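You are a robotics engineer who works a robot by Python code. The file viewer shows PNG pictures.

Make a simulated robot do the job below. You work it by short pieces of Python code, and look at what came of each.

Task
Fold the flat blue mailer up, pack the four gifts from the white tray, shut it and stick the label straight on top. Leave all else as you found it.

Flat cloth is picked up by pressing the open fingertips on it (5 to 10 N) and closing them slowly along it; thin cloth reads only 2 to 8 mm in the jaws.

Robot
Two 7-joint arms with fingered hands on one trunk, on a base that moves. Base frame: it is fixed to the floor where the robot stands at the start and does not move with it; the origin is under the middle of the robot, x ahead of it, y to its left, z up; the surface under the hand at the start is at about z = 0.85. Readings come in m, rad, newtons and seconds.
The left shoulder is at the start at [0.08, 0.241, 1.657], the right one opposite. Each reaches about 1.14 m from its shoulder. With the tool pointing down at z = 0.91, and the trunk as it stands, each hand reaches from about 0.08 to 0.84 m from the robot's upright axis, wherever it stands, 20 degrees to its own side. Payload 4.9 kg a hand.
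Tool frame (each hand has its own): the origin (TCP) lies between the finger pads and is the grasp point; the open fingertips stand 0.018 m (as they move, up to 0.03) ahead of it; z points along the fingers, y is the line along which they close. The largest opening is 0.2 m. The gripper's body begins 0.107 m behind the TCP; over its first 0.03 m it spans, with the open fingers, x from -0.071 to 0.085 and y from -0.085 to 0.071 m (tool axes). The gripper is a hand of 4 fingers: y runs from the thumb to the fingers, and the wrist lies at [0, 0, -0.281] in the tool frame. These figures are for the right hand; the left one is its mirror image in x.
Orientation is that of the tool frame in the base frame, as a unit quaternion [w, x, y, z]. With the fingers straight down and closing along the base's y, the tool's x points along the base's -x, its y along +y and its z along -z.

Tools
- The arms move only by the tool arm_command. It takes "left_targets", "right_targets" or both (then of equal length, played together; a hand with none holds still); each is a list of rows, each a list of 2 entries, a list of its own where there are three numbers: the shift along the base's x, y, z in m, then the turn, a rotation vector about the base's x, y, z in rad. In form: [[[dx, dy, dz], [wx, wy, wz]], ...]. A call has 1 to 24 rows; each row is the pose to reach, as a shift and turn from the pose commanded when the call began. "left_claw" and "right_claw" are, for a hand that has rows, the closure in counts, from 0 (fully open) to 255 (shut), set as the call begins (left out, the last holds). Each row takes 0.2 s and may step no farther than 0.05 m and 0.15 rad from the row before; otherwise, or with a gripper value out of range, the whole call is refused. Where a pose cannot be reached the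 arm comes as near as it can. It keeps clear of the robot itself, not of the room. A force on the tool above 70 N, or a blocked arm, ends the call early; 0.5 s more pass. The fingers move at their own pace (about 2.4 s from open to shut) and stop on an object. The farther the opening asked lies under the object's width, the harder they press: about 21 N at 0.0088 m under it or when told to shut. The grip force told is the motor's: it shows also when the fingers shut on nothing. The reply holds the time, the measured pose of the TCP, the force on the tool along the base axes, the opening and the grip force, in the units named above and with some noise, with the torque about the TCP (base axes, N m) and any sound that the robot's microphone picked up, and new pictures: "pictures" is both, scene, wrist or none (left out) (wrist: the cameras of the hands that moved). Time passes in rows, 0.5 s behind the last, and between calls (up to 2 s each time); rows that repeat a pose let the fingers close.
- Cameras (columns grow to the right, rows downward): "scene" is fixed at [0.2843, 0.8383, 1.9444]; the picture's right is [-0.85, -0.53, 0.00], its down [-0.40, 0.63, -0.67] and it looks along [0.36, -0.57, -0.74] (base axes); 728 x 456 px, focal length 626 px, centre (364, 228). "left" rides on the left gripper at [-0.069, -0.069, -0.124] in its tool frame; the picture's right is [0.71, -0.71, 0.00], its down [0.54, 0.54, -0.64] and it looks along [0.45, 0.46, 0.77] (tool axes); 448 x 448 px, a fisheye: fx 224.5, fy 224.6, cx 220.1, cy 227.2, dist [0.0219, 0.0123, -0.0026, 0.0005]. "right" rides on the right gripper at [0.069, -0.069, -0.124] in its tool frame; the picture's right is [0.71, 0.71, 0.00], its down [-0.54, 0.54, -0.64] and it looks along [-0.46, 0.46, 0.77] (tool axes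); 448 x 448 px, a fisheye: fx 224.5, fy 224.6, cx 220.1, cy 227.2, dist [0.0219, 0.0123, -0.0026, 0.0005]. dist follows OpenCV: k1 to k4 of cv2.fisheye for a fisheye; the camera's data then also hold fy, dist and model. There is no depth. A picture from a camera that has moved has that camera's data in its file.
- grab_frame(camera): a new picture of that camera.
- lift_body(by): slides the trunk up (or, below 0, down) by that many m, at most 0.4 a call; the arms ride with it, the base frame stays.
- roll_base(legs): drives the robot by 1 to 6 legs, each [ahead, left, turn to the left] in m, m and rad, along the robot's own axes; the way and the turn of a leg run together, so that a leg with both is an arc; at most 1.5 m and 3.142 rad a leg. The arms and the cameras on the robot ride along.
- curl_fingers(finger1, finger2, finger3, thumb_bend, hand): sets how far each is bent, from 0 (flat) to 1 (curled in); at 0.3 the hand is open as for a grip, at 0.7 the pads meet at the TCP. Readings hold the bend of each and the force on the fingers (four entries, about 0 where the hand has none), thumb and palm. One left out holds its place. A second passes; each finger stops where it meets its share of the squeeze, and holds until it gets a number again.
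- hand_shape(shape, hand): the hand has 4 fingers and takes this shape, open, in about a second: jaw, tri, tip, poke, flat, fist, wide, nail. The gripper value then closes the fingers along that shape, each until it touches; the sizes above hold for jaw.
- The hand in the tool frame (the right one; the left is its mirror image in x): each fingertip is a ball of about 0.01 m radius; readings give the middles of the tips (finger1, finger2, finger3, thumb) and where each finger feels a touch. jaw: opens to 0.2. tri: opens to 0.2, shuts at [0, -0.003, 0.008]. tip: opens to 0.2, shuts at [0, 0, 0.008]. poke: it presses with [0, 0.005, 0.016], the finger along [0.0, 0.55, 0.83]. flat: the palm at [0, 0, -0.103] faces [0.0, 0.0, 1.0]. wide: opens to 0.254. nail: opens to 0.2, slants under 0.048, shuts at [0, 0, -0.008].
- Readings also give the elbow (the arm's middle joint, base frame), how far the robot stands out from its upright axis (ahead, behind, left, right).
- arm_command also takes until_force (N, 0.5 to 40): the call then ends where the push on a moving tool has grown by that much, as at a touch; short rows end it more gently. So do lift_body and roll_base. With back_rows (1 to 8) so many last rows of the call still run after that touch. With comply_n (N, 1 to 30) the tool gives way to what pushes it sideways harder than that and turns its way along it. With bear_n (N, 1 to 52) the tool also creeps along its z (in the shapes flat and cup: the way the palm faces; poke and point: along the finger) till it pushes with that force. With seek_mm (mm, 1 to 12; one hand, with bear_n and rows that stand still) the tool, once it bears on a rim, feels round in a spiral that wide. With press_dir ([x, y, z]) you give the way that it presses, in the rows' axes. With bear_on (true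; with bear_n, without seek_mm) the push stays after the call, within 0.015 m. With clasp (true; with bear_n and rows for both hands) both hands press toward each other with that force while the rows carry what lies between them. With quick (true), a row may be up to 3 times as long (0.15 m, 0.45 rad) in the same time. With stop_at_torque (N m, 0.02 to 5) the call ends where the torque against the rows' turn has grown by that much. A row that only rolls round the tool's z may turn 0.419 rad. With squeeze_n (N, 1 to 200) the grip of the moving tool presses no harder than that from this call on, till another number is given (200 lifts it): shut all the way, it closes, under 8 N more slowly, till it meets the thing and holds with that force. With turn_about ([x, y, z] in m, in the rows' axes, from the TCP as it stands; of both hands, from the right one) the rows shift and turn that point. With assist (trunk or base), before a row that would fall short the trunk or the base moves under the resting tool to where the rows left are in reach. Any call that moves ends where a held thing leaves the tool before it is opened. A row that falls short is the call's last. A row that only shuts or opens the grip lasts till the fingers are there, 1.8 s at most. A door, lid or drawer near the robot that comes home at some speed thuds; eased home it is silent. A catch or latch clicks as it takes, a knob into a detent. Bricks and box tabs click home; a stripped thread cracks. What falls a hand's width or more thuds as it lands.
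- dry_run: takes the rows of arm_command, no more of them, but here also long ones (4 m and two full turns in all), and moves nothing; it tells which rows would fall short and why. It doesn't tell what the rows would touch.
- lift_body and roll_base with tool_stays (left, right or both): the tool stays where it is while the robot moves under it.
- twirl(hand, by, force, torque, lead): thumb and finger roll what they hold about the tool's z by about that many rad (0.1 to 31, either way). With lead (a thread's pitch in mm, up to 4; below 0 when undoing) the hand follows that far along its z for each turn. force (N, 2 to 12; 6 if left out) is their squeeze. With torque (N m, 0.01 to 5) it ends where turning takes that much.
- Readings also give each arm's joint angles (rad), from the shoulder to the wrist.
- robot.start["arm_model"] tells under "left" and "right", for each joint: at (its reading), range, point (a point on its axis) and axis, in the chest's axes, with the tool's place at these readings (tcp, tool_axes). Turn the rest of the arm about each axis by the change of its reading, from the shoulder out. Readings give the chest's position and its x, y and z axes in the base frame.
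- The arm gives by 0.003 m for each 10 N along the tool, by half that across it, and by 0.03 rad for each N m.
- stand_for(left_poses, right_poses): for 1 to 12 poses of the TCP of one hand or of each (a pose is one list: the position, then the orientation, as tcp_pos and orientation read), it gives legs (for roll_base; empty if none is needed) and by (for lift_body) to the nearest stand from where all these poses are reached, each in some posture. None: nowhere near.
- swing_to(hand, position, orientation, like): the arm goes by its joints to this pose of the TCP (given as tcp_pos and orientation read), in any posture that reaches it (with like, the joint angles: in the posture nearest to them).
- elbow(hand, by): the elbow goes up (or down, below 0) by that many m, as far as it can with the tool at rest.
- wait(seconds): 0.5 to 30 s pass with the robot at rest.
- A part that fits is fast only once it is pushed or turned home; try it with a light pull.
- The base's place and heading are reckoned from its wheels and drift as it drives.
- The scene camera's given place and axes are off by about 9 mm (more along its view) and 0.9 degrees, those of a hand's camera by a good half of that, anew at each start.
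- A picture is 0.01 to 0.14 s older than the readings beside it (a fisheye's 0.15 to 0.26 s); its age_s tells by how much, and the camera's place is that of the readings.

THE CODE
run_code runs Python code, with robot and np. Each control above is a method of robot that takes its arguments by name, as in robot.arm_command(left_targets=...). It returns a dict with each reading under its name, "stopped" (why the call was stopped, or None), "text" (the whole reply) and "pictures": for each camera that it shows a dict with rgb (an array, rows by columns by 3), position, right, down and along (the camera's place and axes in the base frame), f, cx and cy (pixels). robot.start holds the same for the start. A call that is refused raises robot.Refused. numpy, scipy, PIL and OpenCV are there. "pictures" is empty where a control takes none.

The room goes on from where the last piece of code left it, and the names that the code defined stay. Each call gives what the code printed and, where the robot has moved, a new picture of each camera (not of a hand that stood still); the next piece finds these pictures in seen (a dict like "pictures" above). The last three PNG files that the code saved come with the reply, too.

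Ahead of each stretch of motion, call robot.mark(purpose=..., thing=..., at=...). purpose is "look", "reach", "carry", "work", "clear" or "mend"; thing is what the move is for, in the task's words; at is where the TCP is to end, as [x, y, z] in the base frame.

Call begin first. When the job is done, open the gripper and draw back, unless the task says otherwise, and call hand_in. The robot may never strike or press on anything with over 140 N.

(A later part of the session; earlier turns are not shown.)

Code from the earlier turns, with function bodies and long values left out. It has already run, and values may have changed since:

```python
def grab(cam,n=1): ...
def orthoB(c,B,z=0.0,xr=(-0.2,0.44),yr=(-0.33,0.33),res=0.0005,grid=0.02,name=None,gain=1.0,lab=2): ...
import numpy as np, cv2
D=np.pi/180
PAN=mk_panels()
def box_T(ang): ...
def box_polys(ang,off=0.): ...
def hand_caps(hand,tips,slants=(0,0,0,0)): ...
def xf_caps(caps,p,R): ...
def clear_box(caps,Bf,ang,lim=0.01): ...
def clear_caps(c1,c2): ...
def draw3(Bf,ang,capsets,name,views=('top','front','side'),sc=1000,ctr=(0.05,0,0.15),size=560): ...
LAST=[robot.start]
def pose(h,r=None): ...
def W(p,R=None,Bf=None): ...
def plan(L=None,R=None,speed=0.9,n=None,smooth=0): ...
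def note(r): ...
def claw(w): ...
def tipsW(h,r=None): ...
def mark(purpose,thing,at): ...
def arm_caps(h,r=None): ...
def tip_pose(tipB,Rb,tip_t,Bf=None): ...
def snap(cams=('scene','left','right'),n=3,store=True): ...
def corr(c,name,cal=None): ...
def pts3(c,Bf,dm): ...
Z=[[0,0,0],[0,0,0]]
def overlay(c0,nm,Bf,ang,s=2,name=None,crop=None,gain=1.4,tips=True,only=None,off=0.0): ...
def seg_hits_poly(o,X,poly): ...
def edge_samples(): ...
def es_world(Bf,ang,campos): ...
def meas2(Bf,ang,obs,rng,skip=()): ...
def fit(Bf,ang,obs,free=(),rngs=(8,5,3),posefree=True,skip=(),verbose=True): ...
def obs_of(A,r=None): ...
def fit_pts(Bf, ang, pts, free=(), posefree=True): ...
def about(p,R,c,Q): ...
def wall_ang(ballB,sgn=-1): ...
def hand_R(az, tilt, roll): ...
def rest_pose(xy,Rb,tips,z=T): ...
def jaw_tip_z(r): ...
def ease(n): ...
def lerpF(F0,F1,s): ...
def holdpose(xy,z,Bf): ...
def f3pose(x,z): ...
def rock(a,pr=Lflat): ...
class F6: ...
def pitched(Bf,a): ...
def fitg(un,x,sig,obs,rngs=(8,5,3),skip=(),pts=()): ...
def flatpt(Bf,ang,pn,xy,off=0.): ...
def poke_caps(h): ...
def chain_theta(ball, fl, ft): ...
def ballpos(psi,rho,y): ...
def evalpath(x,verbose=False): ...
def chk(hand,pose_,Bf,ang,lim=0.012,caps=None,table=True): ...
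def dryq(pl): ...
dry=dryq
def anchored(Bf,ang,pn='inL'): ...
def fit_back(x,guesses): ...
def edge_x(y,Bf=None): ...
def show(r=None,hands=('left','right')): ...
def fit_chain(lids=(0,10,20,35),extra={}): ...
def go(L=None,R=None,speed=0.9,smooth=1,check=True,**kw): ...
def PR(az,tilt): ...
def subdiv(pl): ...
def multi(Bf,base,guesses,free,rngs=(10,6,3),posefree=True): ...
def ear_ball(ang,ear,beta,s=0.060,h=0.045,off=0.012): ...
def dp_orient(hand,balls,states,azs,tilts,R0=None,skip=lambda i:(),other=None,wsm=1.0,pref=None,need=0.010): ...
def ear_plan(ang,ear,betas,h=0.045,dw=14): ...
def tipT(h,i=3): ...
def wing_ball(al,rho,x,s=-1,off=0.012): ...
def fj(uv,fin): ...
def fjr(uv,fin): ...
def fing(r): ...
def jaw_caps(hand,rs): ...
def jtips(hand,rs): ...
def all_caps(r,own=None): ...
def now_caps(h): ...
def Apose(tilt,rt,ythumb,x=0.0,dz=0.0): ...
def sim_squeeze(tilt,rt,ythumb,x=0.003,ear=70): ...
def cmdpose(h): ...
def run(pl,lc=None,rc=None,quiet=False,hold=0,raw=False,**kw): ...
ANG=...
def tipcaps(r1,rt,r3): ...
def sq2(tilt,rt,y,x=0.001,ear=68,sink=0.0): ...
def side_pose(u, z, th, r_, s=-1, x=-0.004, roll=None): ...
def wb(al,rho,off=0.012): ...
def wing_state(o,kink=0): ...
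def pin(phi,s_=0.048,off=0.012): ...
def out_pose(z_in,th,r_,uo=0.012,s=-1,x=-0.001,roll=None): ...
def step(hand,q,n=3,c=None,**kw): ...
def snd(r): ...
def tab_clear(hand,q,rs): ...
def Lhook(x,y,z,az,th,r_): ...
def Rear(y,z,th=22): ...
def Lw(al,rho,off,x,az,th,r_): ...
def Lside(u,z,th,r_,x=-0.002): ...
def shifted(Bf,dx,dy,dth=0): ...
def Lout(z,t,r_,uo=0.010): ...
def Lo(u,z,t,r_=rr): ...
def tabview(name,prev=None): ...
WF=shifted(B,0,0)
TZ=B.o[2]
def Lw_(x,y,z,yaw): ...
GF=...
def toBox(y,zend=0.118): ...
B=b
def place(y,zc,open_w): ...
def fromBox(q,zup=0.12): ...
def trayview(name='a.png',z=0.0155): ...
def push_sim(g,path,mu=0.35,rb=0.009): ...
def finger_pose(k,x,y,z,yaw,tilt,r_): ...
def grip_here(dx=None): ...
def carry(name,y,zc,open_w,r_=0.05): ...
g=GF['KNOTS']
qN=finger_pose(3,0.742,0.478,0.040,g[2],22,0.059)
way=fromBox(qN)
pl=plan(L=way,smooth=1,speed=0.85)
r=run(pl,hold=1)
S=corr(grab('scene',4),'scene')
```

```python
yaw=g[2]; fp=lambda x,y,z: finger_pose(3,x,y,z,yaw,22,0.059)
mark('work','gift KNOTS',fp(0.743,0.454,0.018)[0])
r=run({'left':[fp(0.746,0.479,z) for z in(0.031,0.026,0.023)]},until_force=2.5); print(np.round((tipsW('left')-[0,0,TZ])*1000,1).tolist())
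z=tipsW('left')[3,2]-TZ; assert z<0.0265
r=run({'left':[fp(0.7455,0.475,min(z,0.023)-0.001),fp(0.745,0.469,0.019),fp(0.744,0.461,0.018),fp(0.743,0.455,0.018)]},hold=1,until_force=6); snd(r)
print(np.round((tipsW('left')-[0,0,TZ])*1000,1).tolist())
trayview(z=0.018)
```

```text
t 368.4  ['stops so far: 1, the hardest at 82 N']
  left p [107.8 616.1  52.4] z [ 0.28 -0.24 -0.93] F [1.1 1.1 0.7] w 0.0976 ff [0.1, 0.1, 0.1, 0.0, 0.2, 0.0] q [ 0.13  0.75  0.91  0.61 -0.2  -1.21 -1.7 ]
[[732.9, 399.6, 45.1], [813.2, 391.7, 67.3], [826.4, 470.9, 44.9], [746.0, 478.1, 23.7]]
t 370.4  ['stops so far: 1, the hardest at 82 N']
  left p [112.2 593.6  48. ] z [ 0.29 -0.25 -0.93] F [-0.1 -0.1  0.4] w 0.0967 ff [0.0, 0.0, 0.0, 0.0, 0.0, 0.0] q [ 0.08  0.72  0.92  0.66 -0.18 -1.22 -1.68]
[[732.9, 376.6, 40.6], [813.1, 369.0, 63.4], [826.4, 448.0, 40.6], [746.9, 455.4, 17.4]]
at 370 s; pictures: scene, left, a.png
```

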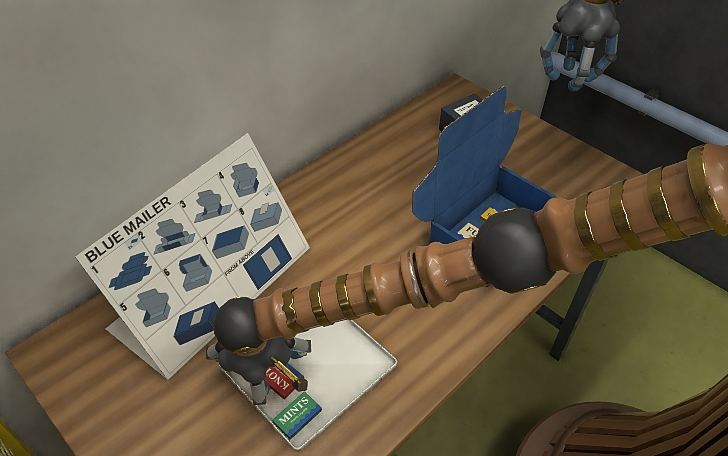

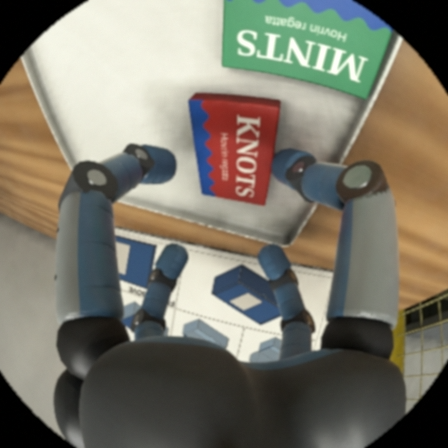

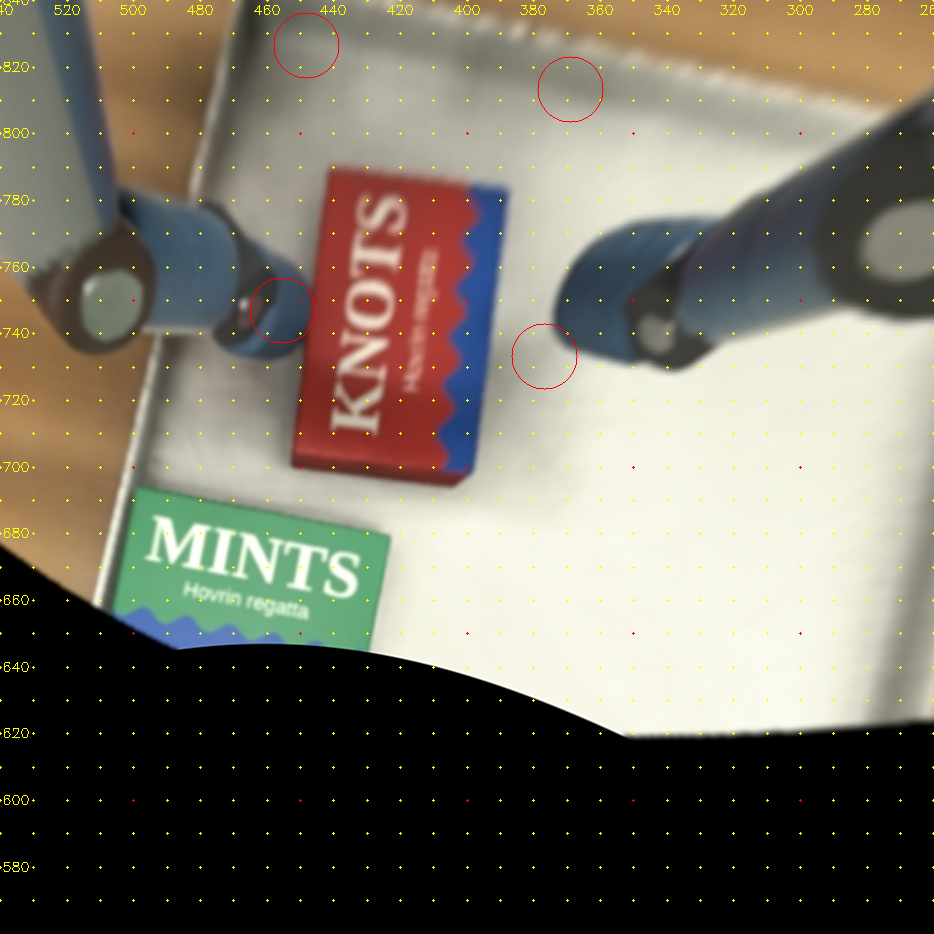

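```python
GF['KNOTS'][:3]=[0.7432,0.4196,-7.0]; g=GF['KNOTS']
way=[finger_pose(3,0.735,0.462,0.022,g[2],16,0.059),Lw_(g[0]+0.002,g[1],0.036,g[2]),Lw_(g[0],g[1],0.025,g[2])]
mark('reach','gift KNOTS',way[-1][0])
pl=plan(L=way,n=6); assert dry(pl)
r=run(pl,lc=claw(0.101),quiet=True)
r=grip_here()
```

```text
DRY ['every row is in reach']
down [[694.2, 384.4, 15.0], [779.2, 374.7, 15.8], [789.3, 459.1, 15.2], [704.9, 469.1, 14.4]] [0.2, 1.1, 1.5, 0.0, 0.0, 0.0]
grip 7.7 0.078 [7.5, 5.8, 5.6, 0.0, 9.6, 0.0] [[705.3, 386.3, 14.4], [771.4, 381.5, 14.9], [780.9, 451.6, 15.2], [713.8, 457.4, 13.4]]
at 375 s; pictures: scene, left
```

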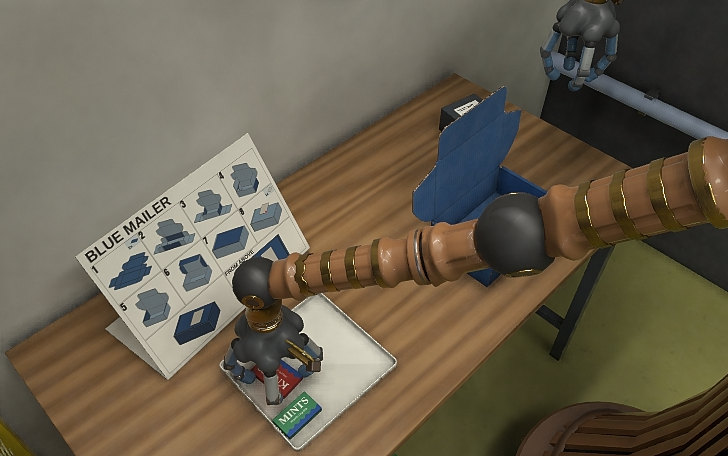

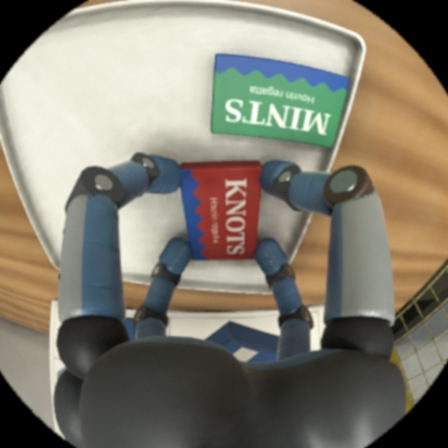

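```python
r=carry('KNOTS',0.044,0.036,0.098)
```

```text
DRY ['every row is in reach']
held 8.0 [9.3, 7.9, 7.7, 0.0, 9.5, 0.1]
t 382.1 stopped in row 4 (left hand): the force on the tool changed by as much as was asked; the c ['stops so far: 1, the hardest at 82 N']
  left p [ 2.5 43.2 34.6] z [ 0.01 -0.   -1.  ] F [0.4 0.3 0.8] w 0.0782 ff [9.5, 7.9, 7.8, 0.0, 10.4, 0.0] q [-1.09  0.38  0.71  1.17 -0.24 -1.45 -0.54]
    touch [[-0.0463, -0.0035, 0.0082], [0.003, 0.0439, 0.0068], [0.0436, 0.004, 0.0064], [-0.0047, -0.043, 0.0079]]
t 383.5  ['stops so far: 1, the hardest at 82 N']
  left p [ 2.4 43.  34.6] z [ 0.01 -0.   -1.  ] F [0.3 0.3 0.2] w 0.098 ff [0.1, 0.0, 0.1, 0.0, 0.1, 0.0] q [-1.09  0.38  0.71  1.17 -0.24 -1.45 -0.54]
at 384 s; pictures: scene, left
```

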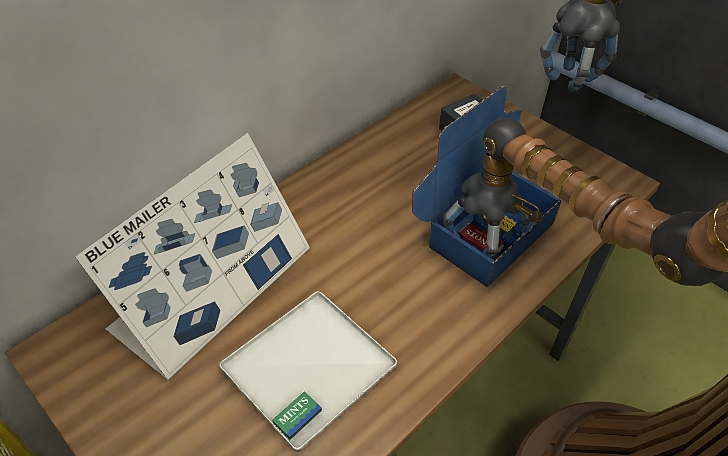

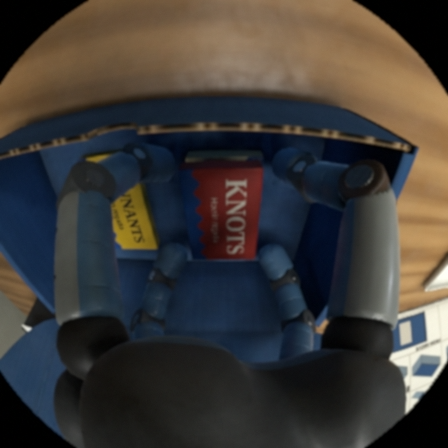

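```python
GF['MINTS'][:3]=[0.6615,0.463,79.0]; g=GF['MINTS']
ua=np.array([np.cos(g[2]*D),np.sin(g[2]*D)]); ub=np.array([ua[1],-ua[0]])
c=np.array(g[:2])-0.0075*ua+0.0015*ub
qM=Lw_(c[0],c[1],0.048,g[2])
way=fromBox(qM); pl=plan(L=way,smooth=1,speed=0.85)
for q in pl['left']: print(chk('left',q,B,ANG,caps=jaw_caps('left',0.059),lim=0.008,table=False),end='')
assert dry(pl)
mark('reach','gift MINTS',qM[0])
r=run({'left':pl['left'][:2]},quiet=True)
r=run({'left':pl['left'][2:]},lc=claw(0.085),hold=1); snd(r); print(np.round((tipsW('left')-[0,0,TZ])*1000,1).tolist())
trayview(z=0.017)
```

```text
{}{}{}{}{}{}{}{}{}{}{}{}{}{}{}{}{}{}{}DRY ['every row is in reach']
t 388.4  ['stops so far: 1, the hardest at 82 N']
  left p [ -9.  611.9  48.4] z [ 0.    0.01 -1.  ] F [ 0.4 -0.4 -0.1] w 0.0861 ff [0.0, 0.0, 0.0, 0.0, 0.1, 0.0] q [-0.22  0.54  1.04  1.09 -0.47 -1.4  -0.08]
[[690.4, 412.3, 40.9], [705.0, 485.3, 41.3], [632.7, 498.8, 39.8], [618.2, 427.0, 39.7]]
at 388 s; pictures: scene, left, a.png
```

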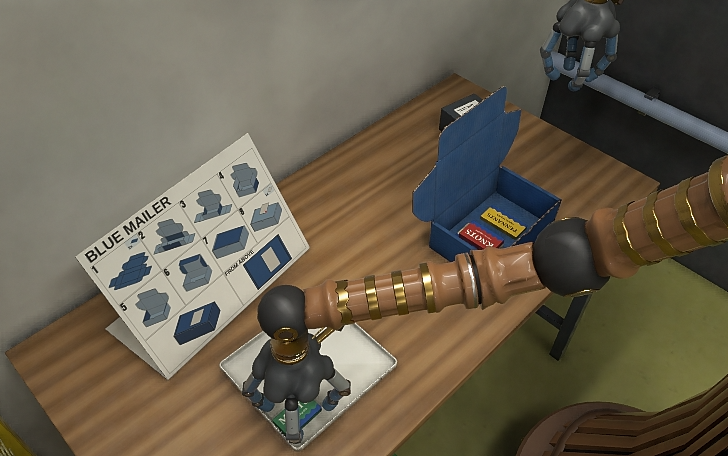

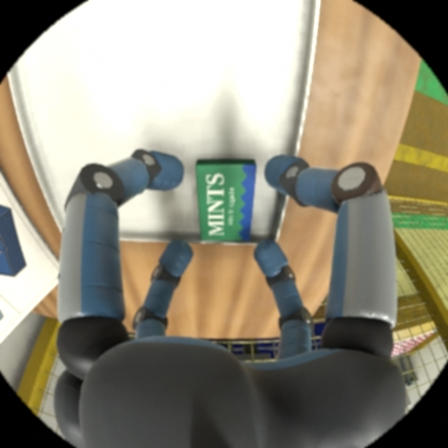

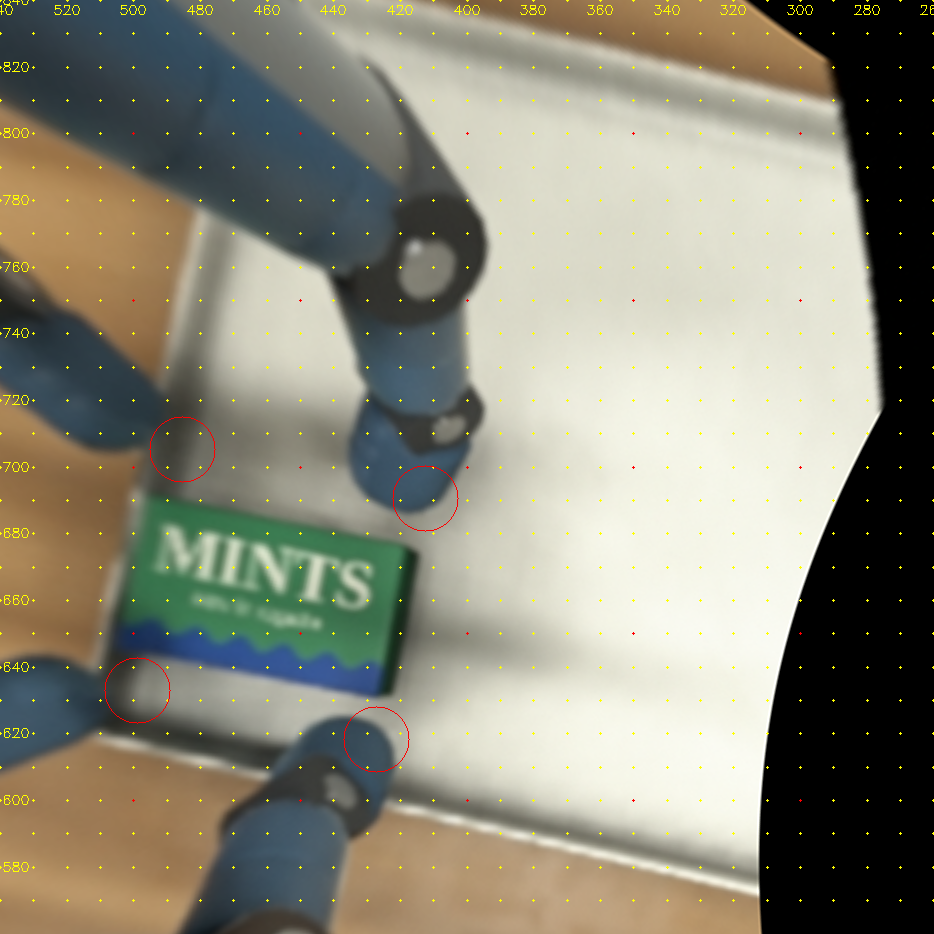

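```python
c2=c-0.0015*ua
r=run({'left':[Lw_(c2[0],c2[1],z,g[2]) for z in(0.036,0.028)]},quiet=True)
r=grip_here(dx=[[0.004*ua[0],0.004*ua[1],0],[0,0,0]])
```

```text
down [[691.7, 410.2, 16.0], [706.3, 483.1, 15.8], [634.0, 496.6, 15.1], [619.5, 424.9, 15.6]] [0.7, 1.1, 0.1, 0.0, 0.0, 0.0]
grip 8.0 0.071 [5.4, 5.0, 5.1, 0.0, 5.5, 0.1] [[687.0, 423.5, 14.8], [698.7, 479.9, 13.5], [637.1, 491.4, 14.6], [625.8, 433.1, 14.8]]
at 393 s; pictures: scene, left
```

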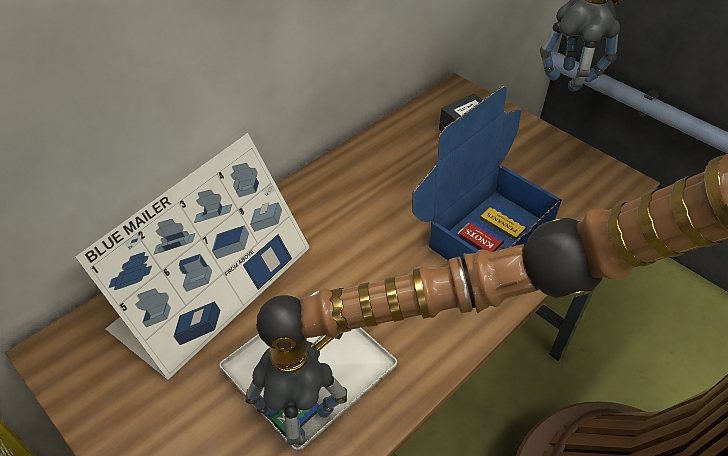

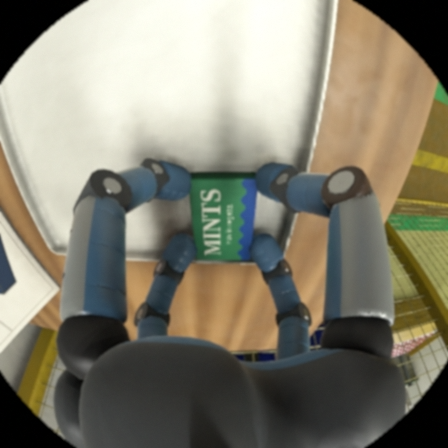

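```python
r=carry('MINTS',-0.046,0.035,0.088)
```

```text
DRY ['every row is in reach']
held 8.2 [7.5, 7.6, 7.6, 0.0, 7.5, 0.0]
t 400.9 stopped in row 4 (left hand): the force on the tool changed by as much as was asked; the c ['stops so far: 1, the hardest at 82 N']
  left p [  2.1 -46.7  32.1] z [-0. -0. -1.] F [-0.2 -0.5  1.6] w 0.0719 ff [7.6, 7.9, 7.9, 0.0, 7.7, 0.0] q [-1.05  0.48  0.56  0.97 -0.25 -1.39 -0.38]
    touch [[-0.0379, -0.0041, 0.007], [0.0043, 0.0381, 0.0068], [0.0374, 0.0033, 0.0074], [-0.0052, -0.0384, 0.0066]]
t 402.2  ['stops so far: 1, the hardest at 82 N']
  left p [  2.1 -46.6  31.8] z [ 0. -0. -1.] F [0.1 0.1 0.4] w 0.0876 ff [0.0, 0.0, 0.1, 0.2, 0.1, 0.0] q [-1.05  0.48  0.56  0.97 -0.25 -1.39 -0.38]
at 402 s; pictures: scene, left
```

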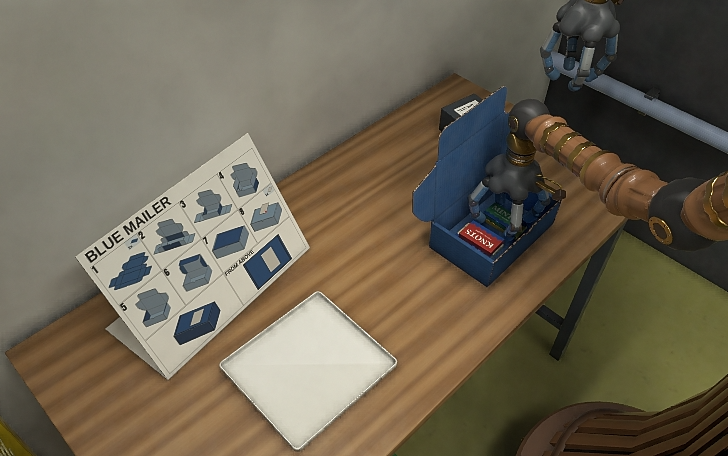

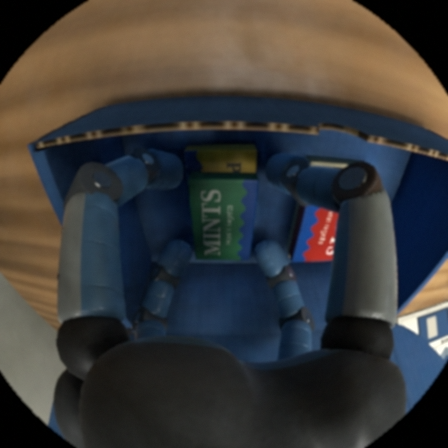

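```python
import inspect
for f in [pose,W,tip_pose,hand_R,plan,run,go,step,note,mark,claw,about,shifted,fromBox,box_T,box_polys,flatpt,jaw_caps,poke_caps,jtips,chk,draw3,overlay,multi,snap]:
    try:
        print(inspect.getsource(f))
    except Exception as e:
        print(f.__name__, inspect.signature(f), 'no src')
print(PAN.keys() if hasattr(PAN,'keys') else PAN)
print(B,ANG)
A=snap(n=2,store=False)
```

```text
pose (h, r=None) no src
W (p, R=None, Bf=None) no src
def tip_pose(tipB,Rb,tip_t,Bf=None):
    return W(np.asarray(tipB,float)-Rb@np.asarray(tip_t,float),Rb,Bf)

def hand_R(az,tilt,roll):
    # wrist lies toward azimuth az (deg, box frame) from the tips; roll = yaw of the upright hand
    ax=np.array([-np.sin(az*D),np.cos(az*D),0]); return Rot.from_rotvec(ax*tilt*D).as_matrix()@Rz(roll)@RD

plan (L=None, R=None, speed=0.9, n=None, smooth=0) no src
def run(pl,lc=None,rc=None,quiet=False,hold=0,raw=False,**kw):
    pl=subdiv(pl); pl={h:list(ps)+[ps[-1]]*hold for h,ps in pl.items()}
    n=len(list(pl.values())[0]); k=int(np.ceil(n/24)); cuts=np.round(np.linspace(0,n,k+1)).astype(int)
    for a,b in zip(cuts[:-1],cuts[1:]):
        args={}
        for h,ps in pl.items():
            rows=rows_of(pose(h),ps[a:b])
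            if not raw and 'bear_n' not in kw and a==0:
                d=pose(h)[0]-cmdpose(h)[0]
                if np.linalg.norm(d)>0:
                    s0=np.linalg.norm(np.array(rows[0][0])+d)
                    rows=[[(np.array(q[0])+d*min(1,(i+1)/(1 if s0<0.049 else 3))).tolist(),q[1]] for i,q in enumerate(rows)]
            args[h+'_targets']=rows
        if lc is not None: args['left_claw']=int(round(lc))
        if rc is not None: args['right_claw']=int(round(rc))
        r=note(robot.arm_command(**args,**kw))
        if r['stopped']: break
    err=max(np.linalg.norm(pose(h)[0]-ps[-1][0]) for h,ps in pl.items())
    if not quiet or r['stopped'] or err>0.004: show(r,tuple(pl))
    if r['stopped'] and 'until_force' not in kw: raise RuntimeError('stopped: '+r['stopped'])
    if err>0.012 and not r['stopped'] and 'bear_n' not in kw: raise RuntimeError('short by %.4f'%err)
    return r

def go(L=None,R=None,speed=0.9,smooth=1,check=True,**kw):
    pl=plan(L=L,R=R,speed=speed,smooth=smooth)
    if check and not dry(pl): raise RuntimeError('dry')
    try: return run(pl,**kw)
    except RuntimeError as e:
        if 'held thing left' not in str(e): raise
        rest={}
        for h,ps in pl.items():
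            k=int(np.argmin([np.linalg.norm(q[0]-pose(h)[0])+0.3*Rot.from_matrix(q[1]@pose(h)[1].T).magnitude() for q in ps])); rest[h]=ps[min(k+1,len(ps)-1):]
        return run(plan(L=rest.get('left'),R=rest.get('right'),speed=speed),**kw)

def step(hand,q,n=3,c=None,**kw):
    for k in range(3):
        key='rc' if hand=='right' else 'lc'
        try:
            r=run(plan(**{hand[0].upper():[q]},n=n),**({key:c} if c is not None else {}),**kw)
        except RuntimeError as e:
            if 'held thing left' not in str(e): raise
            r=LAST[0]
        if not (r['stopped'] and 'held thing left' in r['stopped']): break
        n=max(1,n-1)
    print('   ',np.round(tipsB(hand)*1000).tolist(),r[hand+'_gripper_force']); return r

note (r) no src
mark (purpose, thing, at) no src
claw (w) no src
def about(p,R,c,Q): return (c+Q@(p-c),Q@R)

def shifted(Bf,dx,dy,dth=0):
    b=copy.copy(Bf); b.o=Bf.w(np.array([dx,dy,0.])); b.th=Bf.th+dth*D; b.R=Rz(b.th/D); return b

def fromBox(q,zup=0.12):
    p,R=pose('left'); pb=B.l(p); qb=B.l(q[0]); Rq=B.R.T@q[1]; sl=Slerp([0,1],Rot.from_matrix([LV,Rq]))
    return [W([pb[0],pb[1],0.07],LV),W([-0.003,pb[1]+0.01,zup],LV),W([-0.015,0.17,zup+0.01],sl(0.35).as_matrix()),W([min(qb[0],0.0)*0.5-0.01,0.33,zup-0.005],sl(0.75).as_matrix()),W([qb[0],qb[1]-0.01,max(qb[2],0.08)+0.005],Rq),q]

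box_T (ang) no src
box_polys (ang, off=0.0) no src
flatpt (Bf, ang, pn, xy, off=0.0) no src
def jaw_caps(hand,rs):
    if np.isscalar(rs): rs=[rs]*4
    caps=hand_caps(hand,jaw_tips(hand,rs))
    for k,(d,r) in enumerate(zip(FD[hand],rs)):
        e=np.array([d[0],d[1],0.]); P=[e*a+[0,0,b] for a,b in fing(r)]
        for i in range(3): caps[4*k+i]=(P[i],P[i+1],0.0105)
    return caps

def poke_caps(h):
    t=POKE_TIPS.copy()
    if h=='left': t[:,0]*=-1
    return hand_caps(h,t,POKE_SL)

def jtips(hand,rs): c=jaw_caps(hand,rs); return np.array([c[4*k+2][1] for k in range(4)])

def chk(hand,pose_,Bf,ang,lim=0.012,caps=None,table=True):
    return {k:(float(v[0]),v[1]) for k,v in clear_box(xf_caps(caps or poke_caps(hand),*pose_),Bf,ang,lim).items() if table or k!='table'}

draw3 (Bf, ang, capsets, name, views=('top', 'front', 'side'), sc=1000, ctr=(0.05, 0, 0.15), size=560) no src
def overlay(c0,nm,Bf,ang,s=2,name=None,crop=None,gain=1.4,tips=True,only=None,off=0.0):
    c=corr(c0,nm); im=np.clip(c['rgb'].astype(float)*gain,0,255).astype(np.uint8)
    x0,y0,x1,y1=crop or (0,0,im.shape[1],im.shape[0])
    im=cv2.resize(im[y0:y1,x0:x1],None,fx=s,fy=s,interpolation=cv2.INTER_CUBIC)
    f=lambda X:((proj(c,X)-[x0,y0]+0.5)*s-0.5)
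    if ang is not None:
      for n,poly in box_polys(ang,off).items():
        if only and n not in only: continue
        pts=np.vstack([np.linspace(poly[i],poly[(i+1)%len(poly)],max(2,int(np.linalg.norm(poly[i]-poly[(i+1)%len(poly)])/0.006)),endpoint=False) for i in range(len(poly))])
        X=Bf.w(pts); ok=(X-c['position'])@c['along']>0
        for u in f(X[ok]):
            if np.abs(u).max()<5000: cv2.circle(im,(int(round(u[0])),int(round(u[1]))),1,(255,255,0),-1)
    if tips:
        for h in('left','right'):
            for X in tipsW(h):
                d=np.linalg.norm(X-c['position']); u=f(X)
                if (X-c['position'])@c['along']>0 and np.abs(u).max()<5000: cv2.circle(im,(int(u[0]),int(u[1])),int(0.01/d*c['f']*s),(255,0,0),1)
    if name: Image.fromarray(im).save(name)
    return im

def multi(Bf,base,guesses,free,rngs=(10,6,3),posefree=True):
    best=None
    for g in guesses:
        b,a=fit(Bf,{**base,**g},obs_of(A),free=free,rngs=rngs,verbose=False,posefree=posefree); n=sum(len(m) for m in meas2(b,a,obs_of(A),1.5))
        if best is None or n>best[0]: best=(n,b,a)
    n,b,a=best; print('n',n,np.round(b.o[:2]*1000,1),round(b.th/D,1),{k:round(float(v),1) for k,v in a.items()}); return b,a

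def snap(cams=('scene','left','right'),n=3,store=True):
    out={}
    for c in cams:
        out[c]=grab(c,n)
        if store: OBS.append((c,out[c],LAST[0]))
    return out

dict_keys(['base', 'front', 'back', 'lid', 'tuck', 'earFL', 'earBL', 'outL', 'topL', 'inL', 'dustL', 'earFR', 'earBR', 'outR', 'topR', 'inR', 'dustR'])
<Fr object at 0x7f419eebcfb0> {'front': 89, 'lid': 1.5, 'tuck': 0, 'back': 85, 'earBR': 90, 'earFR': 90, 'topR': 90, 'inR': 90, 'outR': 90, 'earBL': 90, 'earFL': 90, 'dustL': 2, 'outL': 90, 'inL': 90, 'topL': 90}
at 402 s; pictures: none, as the robot has not moved
```

```python
for k in ['base','front','back','lid','tuck','dustL','dustR','outL','topL','inL','earFL']:
    print(k, PAN[k])
for k,v in box_polys(ANG).items():
    if k in ('front','back','lid','tuck','dustL','dustR','outL','topL','inL'): print(k,np.round(v*1000).tolist())
overlay(A['scene'],'scene',B,ANG,s=3,crop=(250,60,728,400),name='a.png')
overlay(A['right'],'right',B,ANG,s=2,name='b.png')
overlay(A['left'],'left',B,ANG,s=2,name='c.png')
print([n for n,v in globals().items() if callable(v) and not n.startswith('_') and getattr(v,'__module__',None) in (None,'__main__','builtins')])
```

```text
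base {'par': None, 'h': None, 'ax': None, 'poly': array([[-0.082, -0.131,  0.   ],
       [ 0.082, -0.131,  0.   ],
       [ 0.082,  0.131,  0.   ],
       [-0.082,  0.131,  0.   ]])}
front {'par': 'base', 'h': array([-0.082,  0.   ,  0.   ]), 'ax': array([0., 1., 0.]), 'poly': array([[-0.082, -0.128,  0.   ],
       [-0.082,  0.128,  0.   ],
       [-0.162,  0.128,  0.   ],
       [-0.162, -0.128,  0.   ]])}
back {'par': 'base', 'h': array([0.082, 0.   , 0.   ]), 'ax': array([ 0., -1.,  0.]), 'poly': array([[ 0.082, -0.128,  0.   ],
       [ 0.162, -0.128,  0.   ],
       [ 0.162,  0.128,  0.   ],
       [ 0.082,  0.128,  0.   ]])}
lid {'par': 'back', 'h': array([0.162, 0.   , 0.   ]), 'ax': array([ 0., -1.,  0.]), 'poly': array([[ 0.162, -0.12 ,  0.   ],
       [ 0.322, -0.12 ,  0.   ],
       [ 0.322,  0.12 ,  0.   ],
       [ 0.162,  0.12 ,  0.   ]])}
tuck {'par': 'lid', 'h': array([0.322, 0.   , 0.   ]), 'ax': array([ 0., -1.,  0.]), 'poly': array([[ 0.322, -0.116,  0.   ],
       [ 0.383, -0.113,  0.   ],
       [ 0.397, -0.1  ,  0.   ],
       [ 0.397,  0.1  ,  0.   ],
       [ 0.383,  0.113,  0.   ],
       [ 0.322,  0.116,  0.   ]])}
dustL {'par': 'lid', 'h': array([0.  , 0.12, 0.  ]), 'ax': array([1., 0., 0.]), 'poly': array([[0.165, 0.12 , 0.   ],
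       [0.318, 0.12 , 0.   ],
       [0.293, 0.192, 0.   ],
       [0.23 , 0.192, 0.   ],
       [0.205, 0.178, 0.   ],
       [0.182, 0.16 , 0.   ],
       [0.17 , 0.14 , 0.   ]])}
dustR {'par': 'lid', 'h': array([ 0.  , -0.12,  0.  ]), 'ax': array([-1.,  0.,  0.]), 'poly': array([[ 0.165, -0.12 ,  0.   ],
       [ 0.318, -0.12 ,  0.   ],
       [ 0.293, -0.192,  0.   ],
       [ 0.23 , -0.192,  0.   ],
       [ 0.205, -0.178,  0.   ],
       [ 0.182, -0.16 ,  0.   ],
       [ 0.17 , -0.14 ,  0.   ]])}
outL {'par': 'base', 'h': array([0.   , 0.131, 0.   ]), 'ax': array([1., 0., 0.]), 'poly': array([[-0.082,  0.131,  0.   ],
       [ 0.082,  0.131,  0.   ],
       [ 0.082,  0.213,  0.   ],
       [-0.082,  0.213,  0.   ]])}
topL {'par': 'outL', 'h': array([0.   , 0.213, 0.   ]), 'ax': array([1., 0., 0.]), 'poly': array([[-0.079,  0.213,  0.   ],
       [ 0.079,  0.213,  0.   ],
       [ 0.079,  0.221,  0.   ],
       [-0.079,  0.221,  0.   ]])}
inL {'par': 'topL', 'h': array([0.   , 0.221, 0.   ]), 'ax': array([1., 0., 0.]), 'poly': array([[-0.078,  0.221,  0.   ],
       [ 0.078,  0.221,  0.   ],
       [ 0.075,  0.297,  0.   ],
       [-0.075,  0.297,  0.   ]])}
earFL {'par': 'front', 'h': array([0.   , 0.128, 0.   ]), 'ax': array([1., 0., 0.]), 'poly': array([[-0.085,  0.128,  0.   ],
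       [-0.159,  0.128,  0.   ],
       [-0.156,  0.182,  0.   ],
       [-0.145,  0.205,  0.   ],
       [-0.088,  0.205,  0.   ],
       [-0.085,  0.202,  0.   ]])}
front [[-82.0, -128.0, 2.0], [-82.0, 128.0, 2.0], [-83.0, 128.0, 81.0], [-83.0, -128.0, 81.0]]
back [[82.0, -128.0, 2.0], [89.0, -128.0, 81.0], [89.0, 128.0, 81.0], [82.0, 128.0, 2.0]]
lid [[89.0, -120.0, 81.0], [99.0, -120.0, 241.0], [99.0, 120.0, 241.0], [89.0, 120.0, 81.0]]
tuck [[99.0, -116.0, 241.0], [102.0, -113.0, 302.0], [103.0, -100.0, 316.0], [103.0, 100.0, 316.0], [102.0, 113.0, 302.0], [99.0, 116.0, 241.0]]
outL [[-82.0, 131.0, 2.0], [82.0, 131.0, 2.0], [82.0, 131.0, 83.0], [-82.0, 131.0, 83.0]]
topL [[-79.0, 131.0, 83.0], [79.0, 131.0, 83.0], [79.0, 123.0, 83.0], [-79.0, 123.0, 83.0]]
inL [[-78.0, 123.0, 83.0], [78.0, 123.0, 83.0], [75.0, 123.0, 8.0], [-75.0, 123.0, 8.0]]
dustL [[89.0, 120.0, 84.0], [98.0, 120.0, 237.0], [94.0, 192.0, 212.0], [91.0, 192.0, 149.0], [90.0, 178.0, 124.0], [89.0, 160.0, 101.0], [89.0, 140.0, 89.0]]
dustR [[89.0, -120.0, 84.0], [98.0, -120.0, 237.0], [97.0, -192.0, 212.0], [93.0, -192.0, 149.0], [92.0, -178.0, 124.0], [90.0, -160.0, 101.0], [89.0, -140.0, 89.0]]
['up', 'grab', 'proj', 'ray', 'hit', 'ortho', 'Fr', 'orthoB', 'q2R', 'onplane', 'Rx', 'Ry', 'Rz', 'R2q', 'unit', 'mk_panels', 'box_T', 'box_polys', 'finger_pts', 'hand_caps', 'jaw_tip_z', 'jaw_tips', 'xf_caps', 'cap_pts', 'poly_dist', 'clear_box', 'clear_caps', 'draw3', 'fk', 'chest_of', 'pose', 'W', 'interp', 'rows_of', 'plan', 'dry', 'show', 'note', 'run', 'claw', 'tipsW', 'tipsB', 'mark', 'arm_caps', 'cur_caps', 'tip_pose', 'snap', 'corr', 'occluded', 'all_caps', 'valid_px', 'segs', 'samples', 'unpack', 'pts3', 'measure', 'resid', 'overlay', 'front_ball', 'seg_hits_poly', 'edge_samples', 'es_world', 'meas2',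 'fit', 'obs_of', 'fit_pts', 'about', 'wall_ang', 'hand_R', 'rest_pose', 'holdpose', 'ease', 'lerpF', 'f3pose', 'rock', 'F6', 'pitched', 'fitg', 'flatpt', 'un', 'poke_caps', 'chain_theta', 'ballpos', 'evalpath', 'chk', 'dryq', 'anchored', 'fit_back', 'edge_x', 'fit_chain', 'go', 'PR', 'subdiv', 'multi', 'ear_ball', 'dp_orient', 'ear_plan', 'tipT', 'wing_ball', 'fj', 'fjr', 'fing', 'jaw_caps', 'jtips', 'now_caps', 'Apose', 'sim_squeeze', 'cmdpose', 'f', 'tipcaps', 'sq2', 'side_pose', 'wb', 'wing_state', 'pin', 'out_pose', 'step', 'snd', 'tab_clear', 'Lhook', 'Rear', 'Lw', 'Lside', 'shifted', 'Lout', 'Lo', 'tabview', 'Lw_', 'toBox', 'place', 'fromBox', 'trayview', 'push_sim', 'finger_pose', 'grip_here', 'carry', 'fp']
at 402 s; pictures: a.png, b.png, c.png
```

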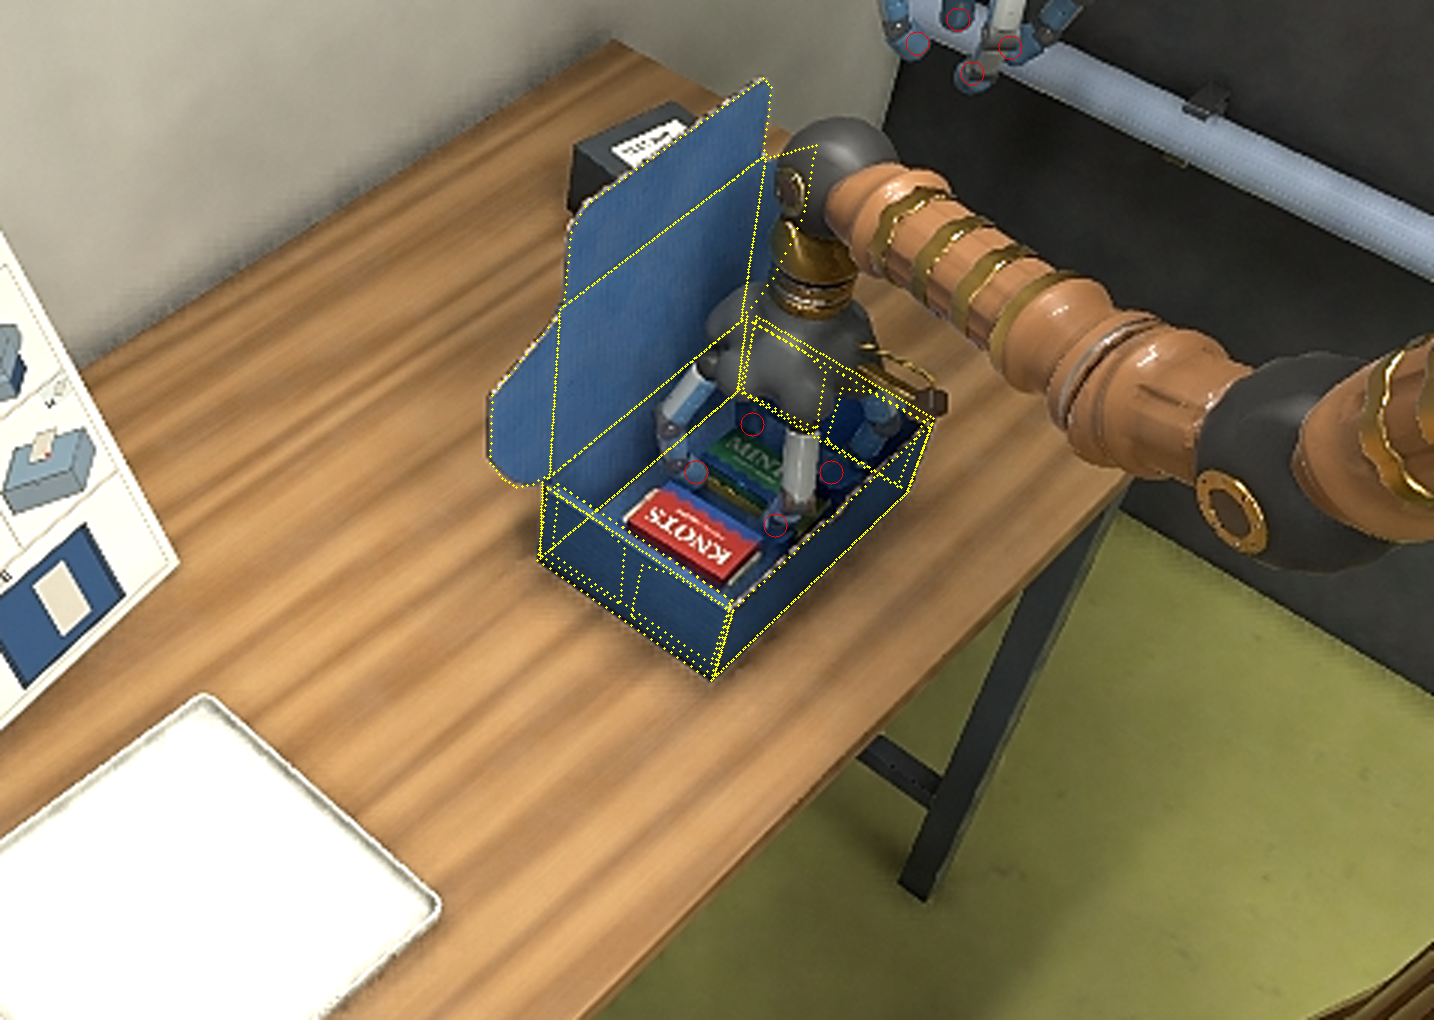

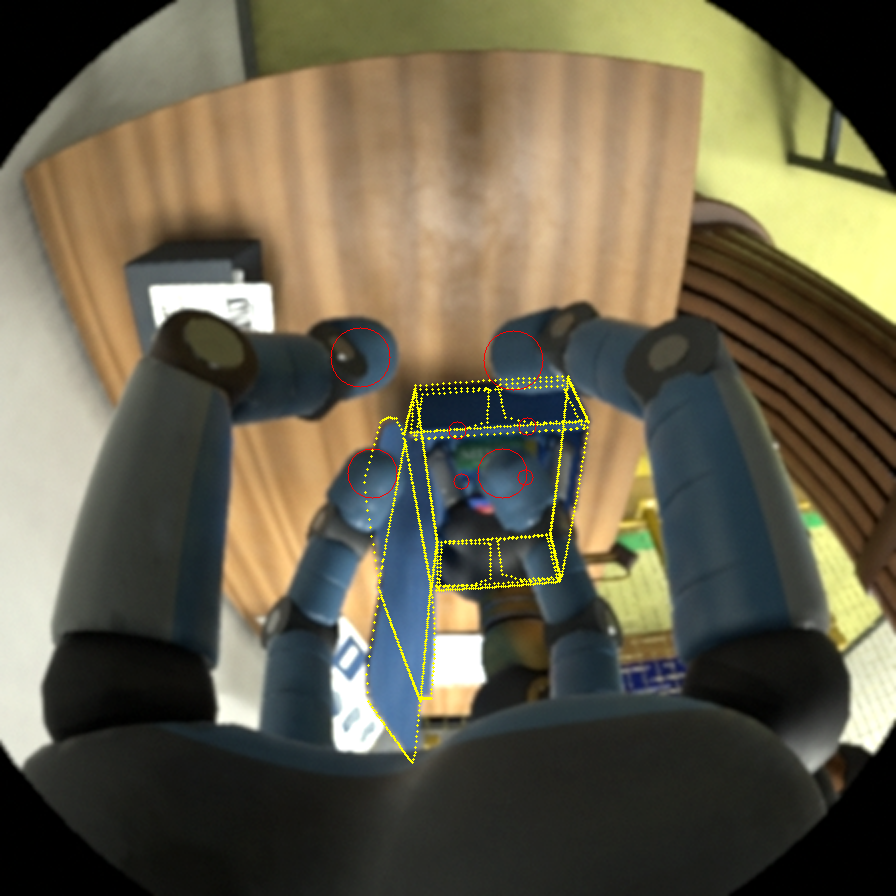

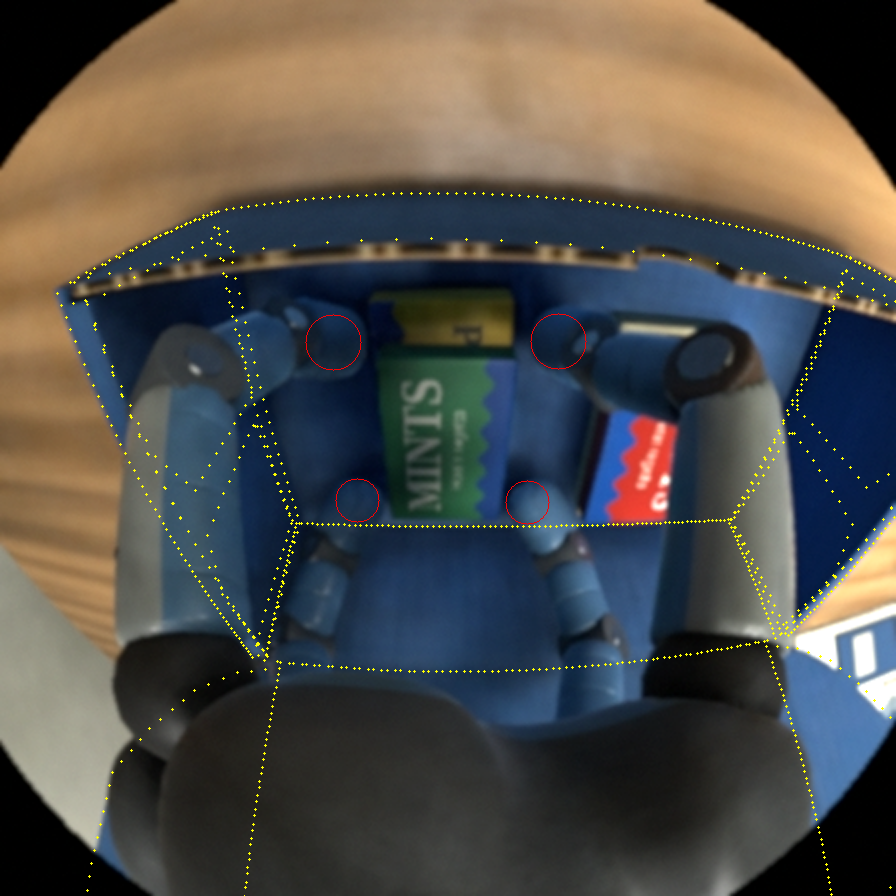

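```python
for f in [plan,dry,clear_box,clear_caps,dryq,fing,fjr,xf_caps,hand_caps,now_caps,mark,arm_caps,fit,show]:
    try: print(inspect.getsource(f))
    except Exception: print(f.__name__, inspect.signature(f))
print(np.round(np.array(fing(0.0163))*1000),np.round(np.array(fing(0.04))*1000))
for c in jaw_caps('right',0.0163): print(np.round(c[0]*1000),np.round(c[1]*1000),c[2])
print(type(box_T(ANG)), box_T(ANG)['lid'])
print(B.l(pose('left')[0]),B.l(pose('right')[0]))
```

```text
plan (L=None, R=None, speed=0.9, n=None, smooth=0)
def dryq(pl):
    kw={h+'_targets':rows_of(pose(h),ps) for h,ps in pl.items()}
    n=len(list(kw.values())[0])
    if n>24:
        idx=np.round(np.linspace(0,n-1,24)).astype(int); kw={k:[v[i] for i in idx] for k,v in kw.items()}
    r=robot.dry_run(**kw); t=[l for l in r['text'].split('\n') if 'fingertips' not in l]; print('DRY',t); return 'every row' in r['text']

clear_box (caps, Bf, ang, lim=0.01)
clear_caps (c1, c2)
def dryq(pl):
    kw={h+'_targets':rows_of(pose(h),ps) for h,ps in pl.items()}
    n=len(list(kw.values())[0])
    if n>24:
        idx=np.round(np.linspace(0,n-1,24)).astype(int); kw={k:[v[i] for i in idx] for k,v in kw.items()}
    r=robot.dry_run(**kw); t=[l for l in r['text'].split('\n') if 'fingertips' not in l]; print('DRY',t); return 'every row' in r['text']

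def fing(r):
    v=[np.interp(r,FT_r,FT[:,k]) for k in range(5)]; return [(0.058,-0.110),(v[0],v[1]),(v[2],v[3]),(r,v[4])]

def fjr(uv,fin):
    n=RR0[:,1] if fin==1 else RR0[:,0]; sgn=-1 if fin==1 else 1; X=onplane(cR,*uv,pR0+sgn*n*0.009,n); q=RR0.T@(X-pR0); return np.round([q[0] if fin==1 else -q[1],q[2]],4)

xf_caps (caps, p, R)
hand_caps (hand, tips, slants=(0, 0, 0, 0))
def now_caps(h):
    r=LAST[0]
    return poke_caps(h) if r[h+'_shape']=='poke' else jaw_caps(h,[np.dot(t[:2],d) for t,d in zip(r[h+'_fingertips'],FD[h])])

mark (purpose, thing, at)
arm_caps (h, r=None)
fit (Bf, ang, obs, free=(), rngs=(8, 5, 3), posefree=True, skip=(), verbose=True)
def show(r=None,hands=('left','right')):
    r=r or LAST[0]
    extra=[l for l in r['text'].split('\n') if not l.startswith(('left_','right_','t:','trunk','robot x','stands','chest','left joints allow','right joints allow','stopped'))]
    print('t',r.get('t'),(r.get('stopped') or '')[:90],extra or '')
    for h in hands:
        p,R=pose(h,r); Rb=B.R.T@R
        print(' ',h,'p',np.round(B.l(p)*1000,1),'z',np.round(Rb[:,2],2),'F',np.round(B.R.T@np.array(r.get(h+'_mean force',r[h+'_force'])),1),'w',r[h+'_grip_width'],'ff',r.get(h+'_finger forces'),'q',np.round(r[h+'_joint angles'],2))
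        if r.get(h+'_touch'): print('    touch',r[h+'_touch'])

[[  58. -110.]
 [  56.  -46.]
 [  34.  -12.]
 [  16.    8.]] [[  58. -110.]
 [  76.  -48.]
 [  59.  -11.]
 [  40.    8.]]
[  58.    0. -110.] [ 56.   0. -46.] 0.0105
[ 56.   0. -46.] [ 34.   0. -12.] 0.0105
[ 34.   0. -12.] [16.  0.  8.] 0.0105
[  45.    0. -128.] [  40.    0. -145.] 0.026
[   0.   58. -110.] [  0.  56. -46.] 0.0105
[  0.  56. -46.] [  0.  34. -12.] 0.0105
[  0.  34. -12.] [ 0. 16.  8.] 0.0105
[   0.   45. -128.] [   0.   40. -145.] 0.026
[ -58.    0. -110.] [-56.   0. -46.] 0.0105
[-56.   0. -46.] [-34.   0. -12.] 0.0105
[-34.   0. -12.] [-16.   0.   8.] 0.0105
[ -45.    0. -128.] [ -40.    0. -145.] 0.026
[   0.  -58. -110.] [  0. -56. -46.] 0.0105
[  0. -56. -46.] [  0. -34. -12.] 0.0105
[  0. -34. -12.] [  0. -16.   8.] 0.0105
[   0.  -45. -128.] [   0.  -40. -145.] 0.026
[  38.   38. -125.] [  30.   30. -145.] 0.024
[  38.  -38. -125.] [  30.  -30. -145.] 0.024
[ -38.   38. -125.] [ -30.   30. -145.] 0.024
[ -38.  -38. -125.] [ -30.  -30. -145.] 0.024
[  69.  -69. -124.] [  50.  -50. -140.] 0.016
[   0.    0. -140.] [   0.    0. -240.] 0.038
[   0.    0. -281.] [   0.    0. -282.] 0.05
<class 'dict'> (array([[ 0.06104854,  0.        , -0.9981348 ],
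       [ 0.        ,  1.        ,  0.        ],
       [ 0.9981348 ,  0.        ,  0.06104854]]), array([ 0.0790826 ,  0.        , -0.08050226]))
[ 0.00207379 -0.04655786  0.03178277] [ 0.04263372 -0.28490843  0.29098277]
at 402 s; pictures: none, as the robot has not moved
```

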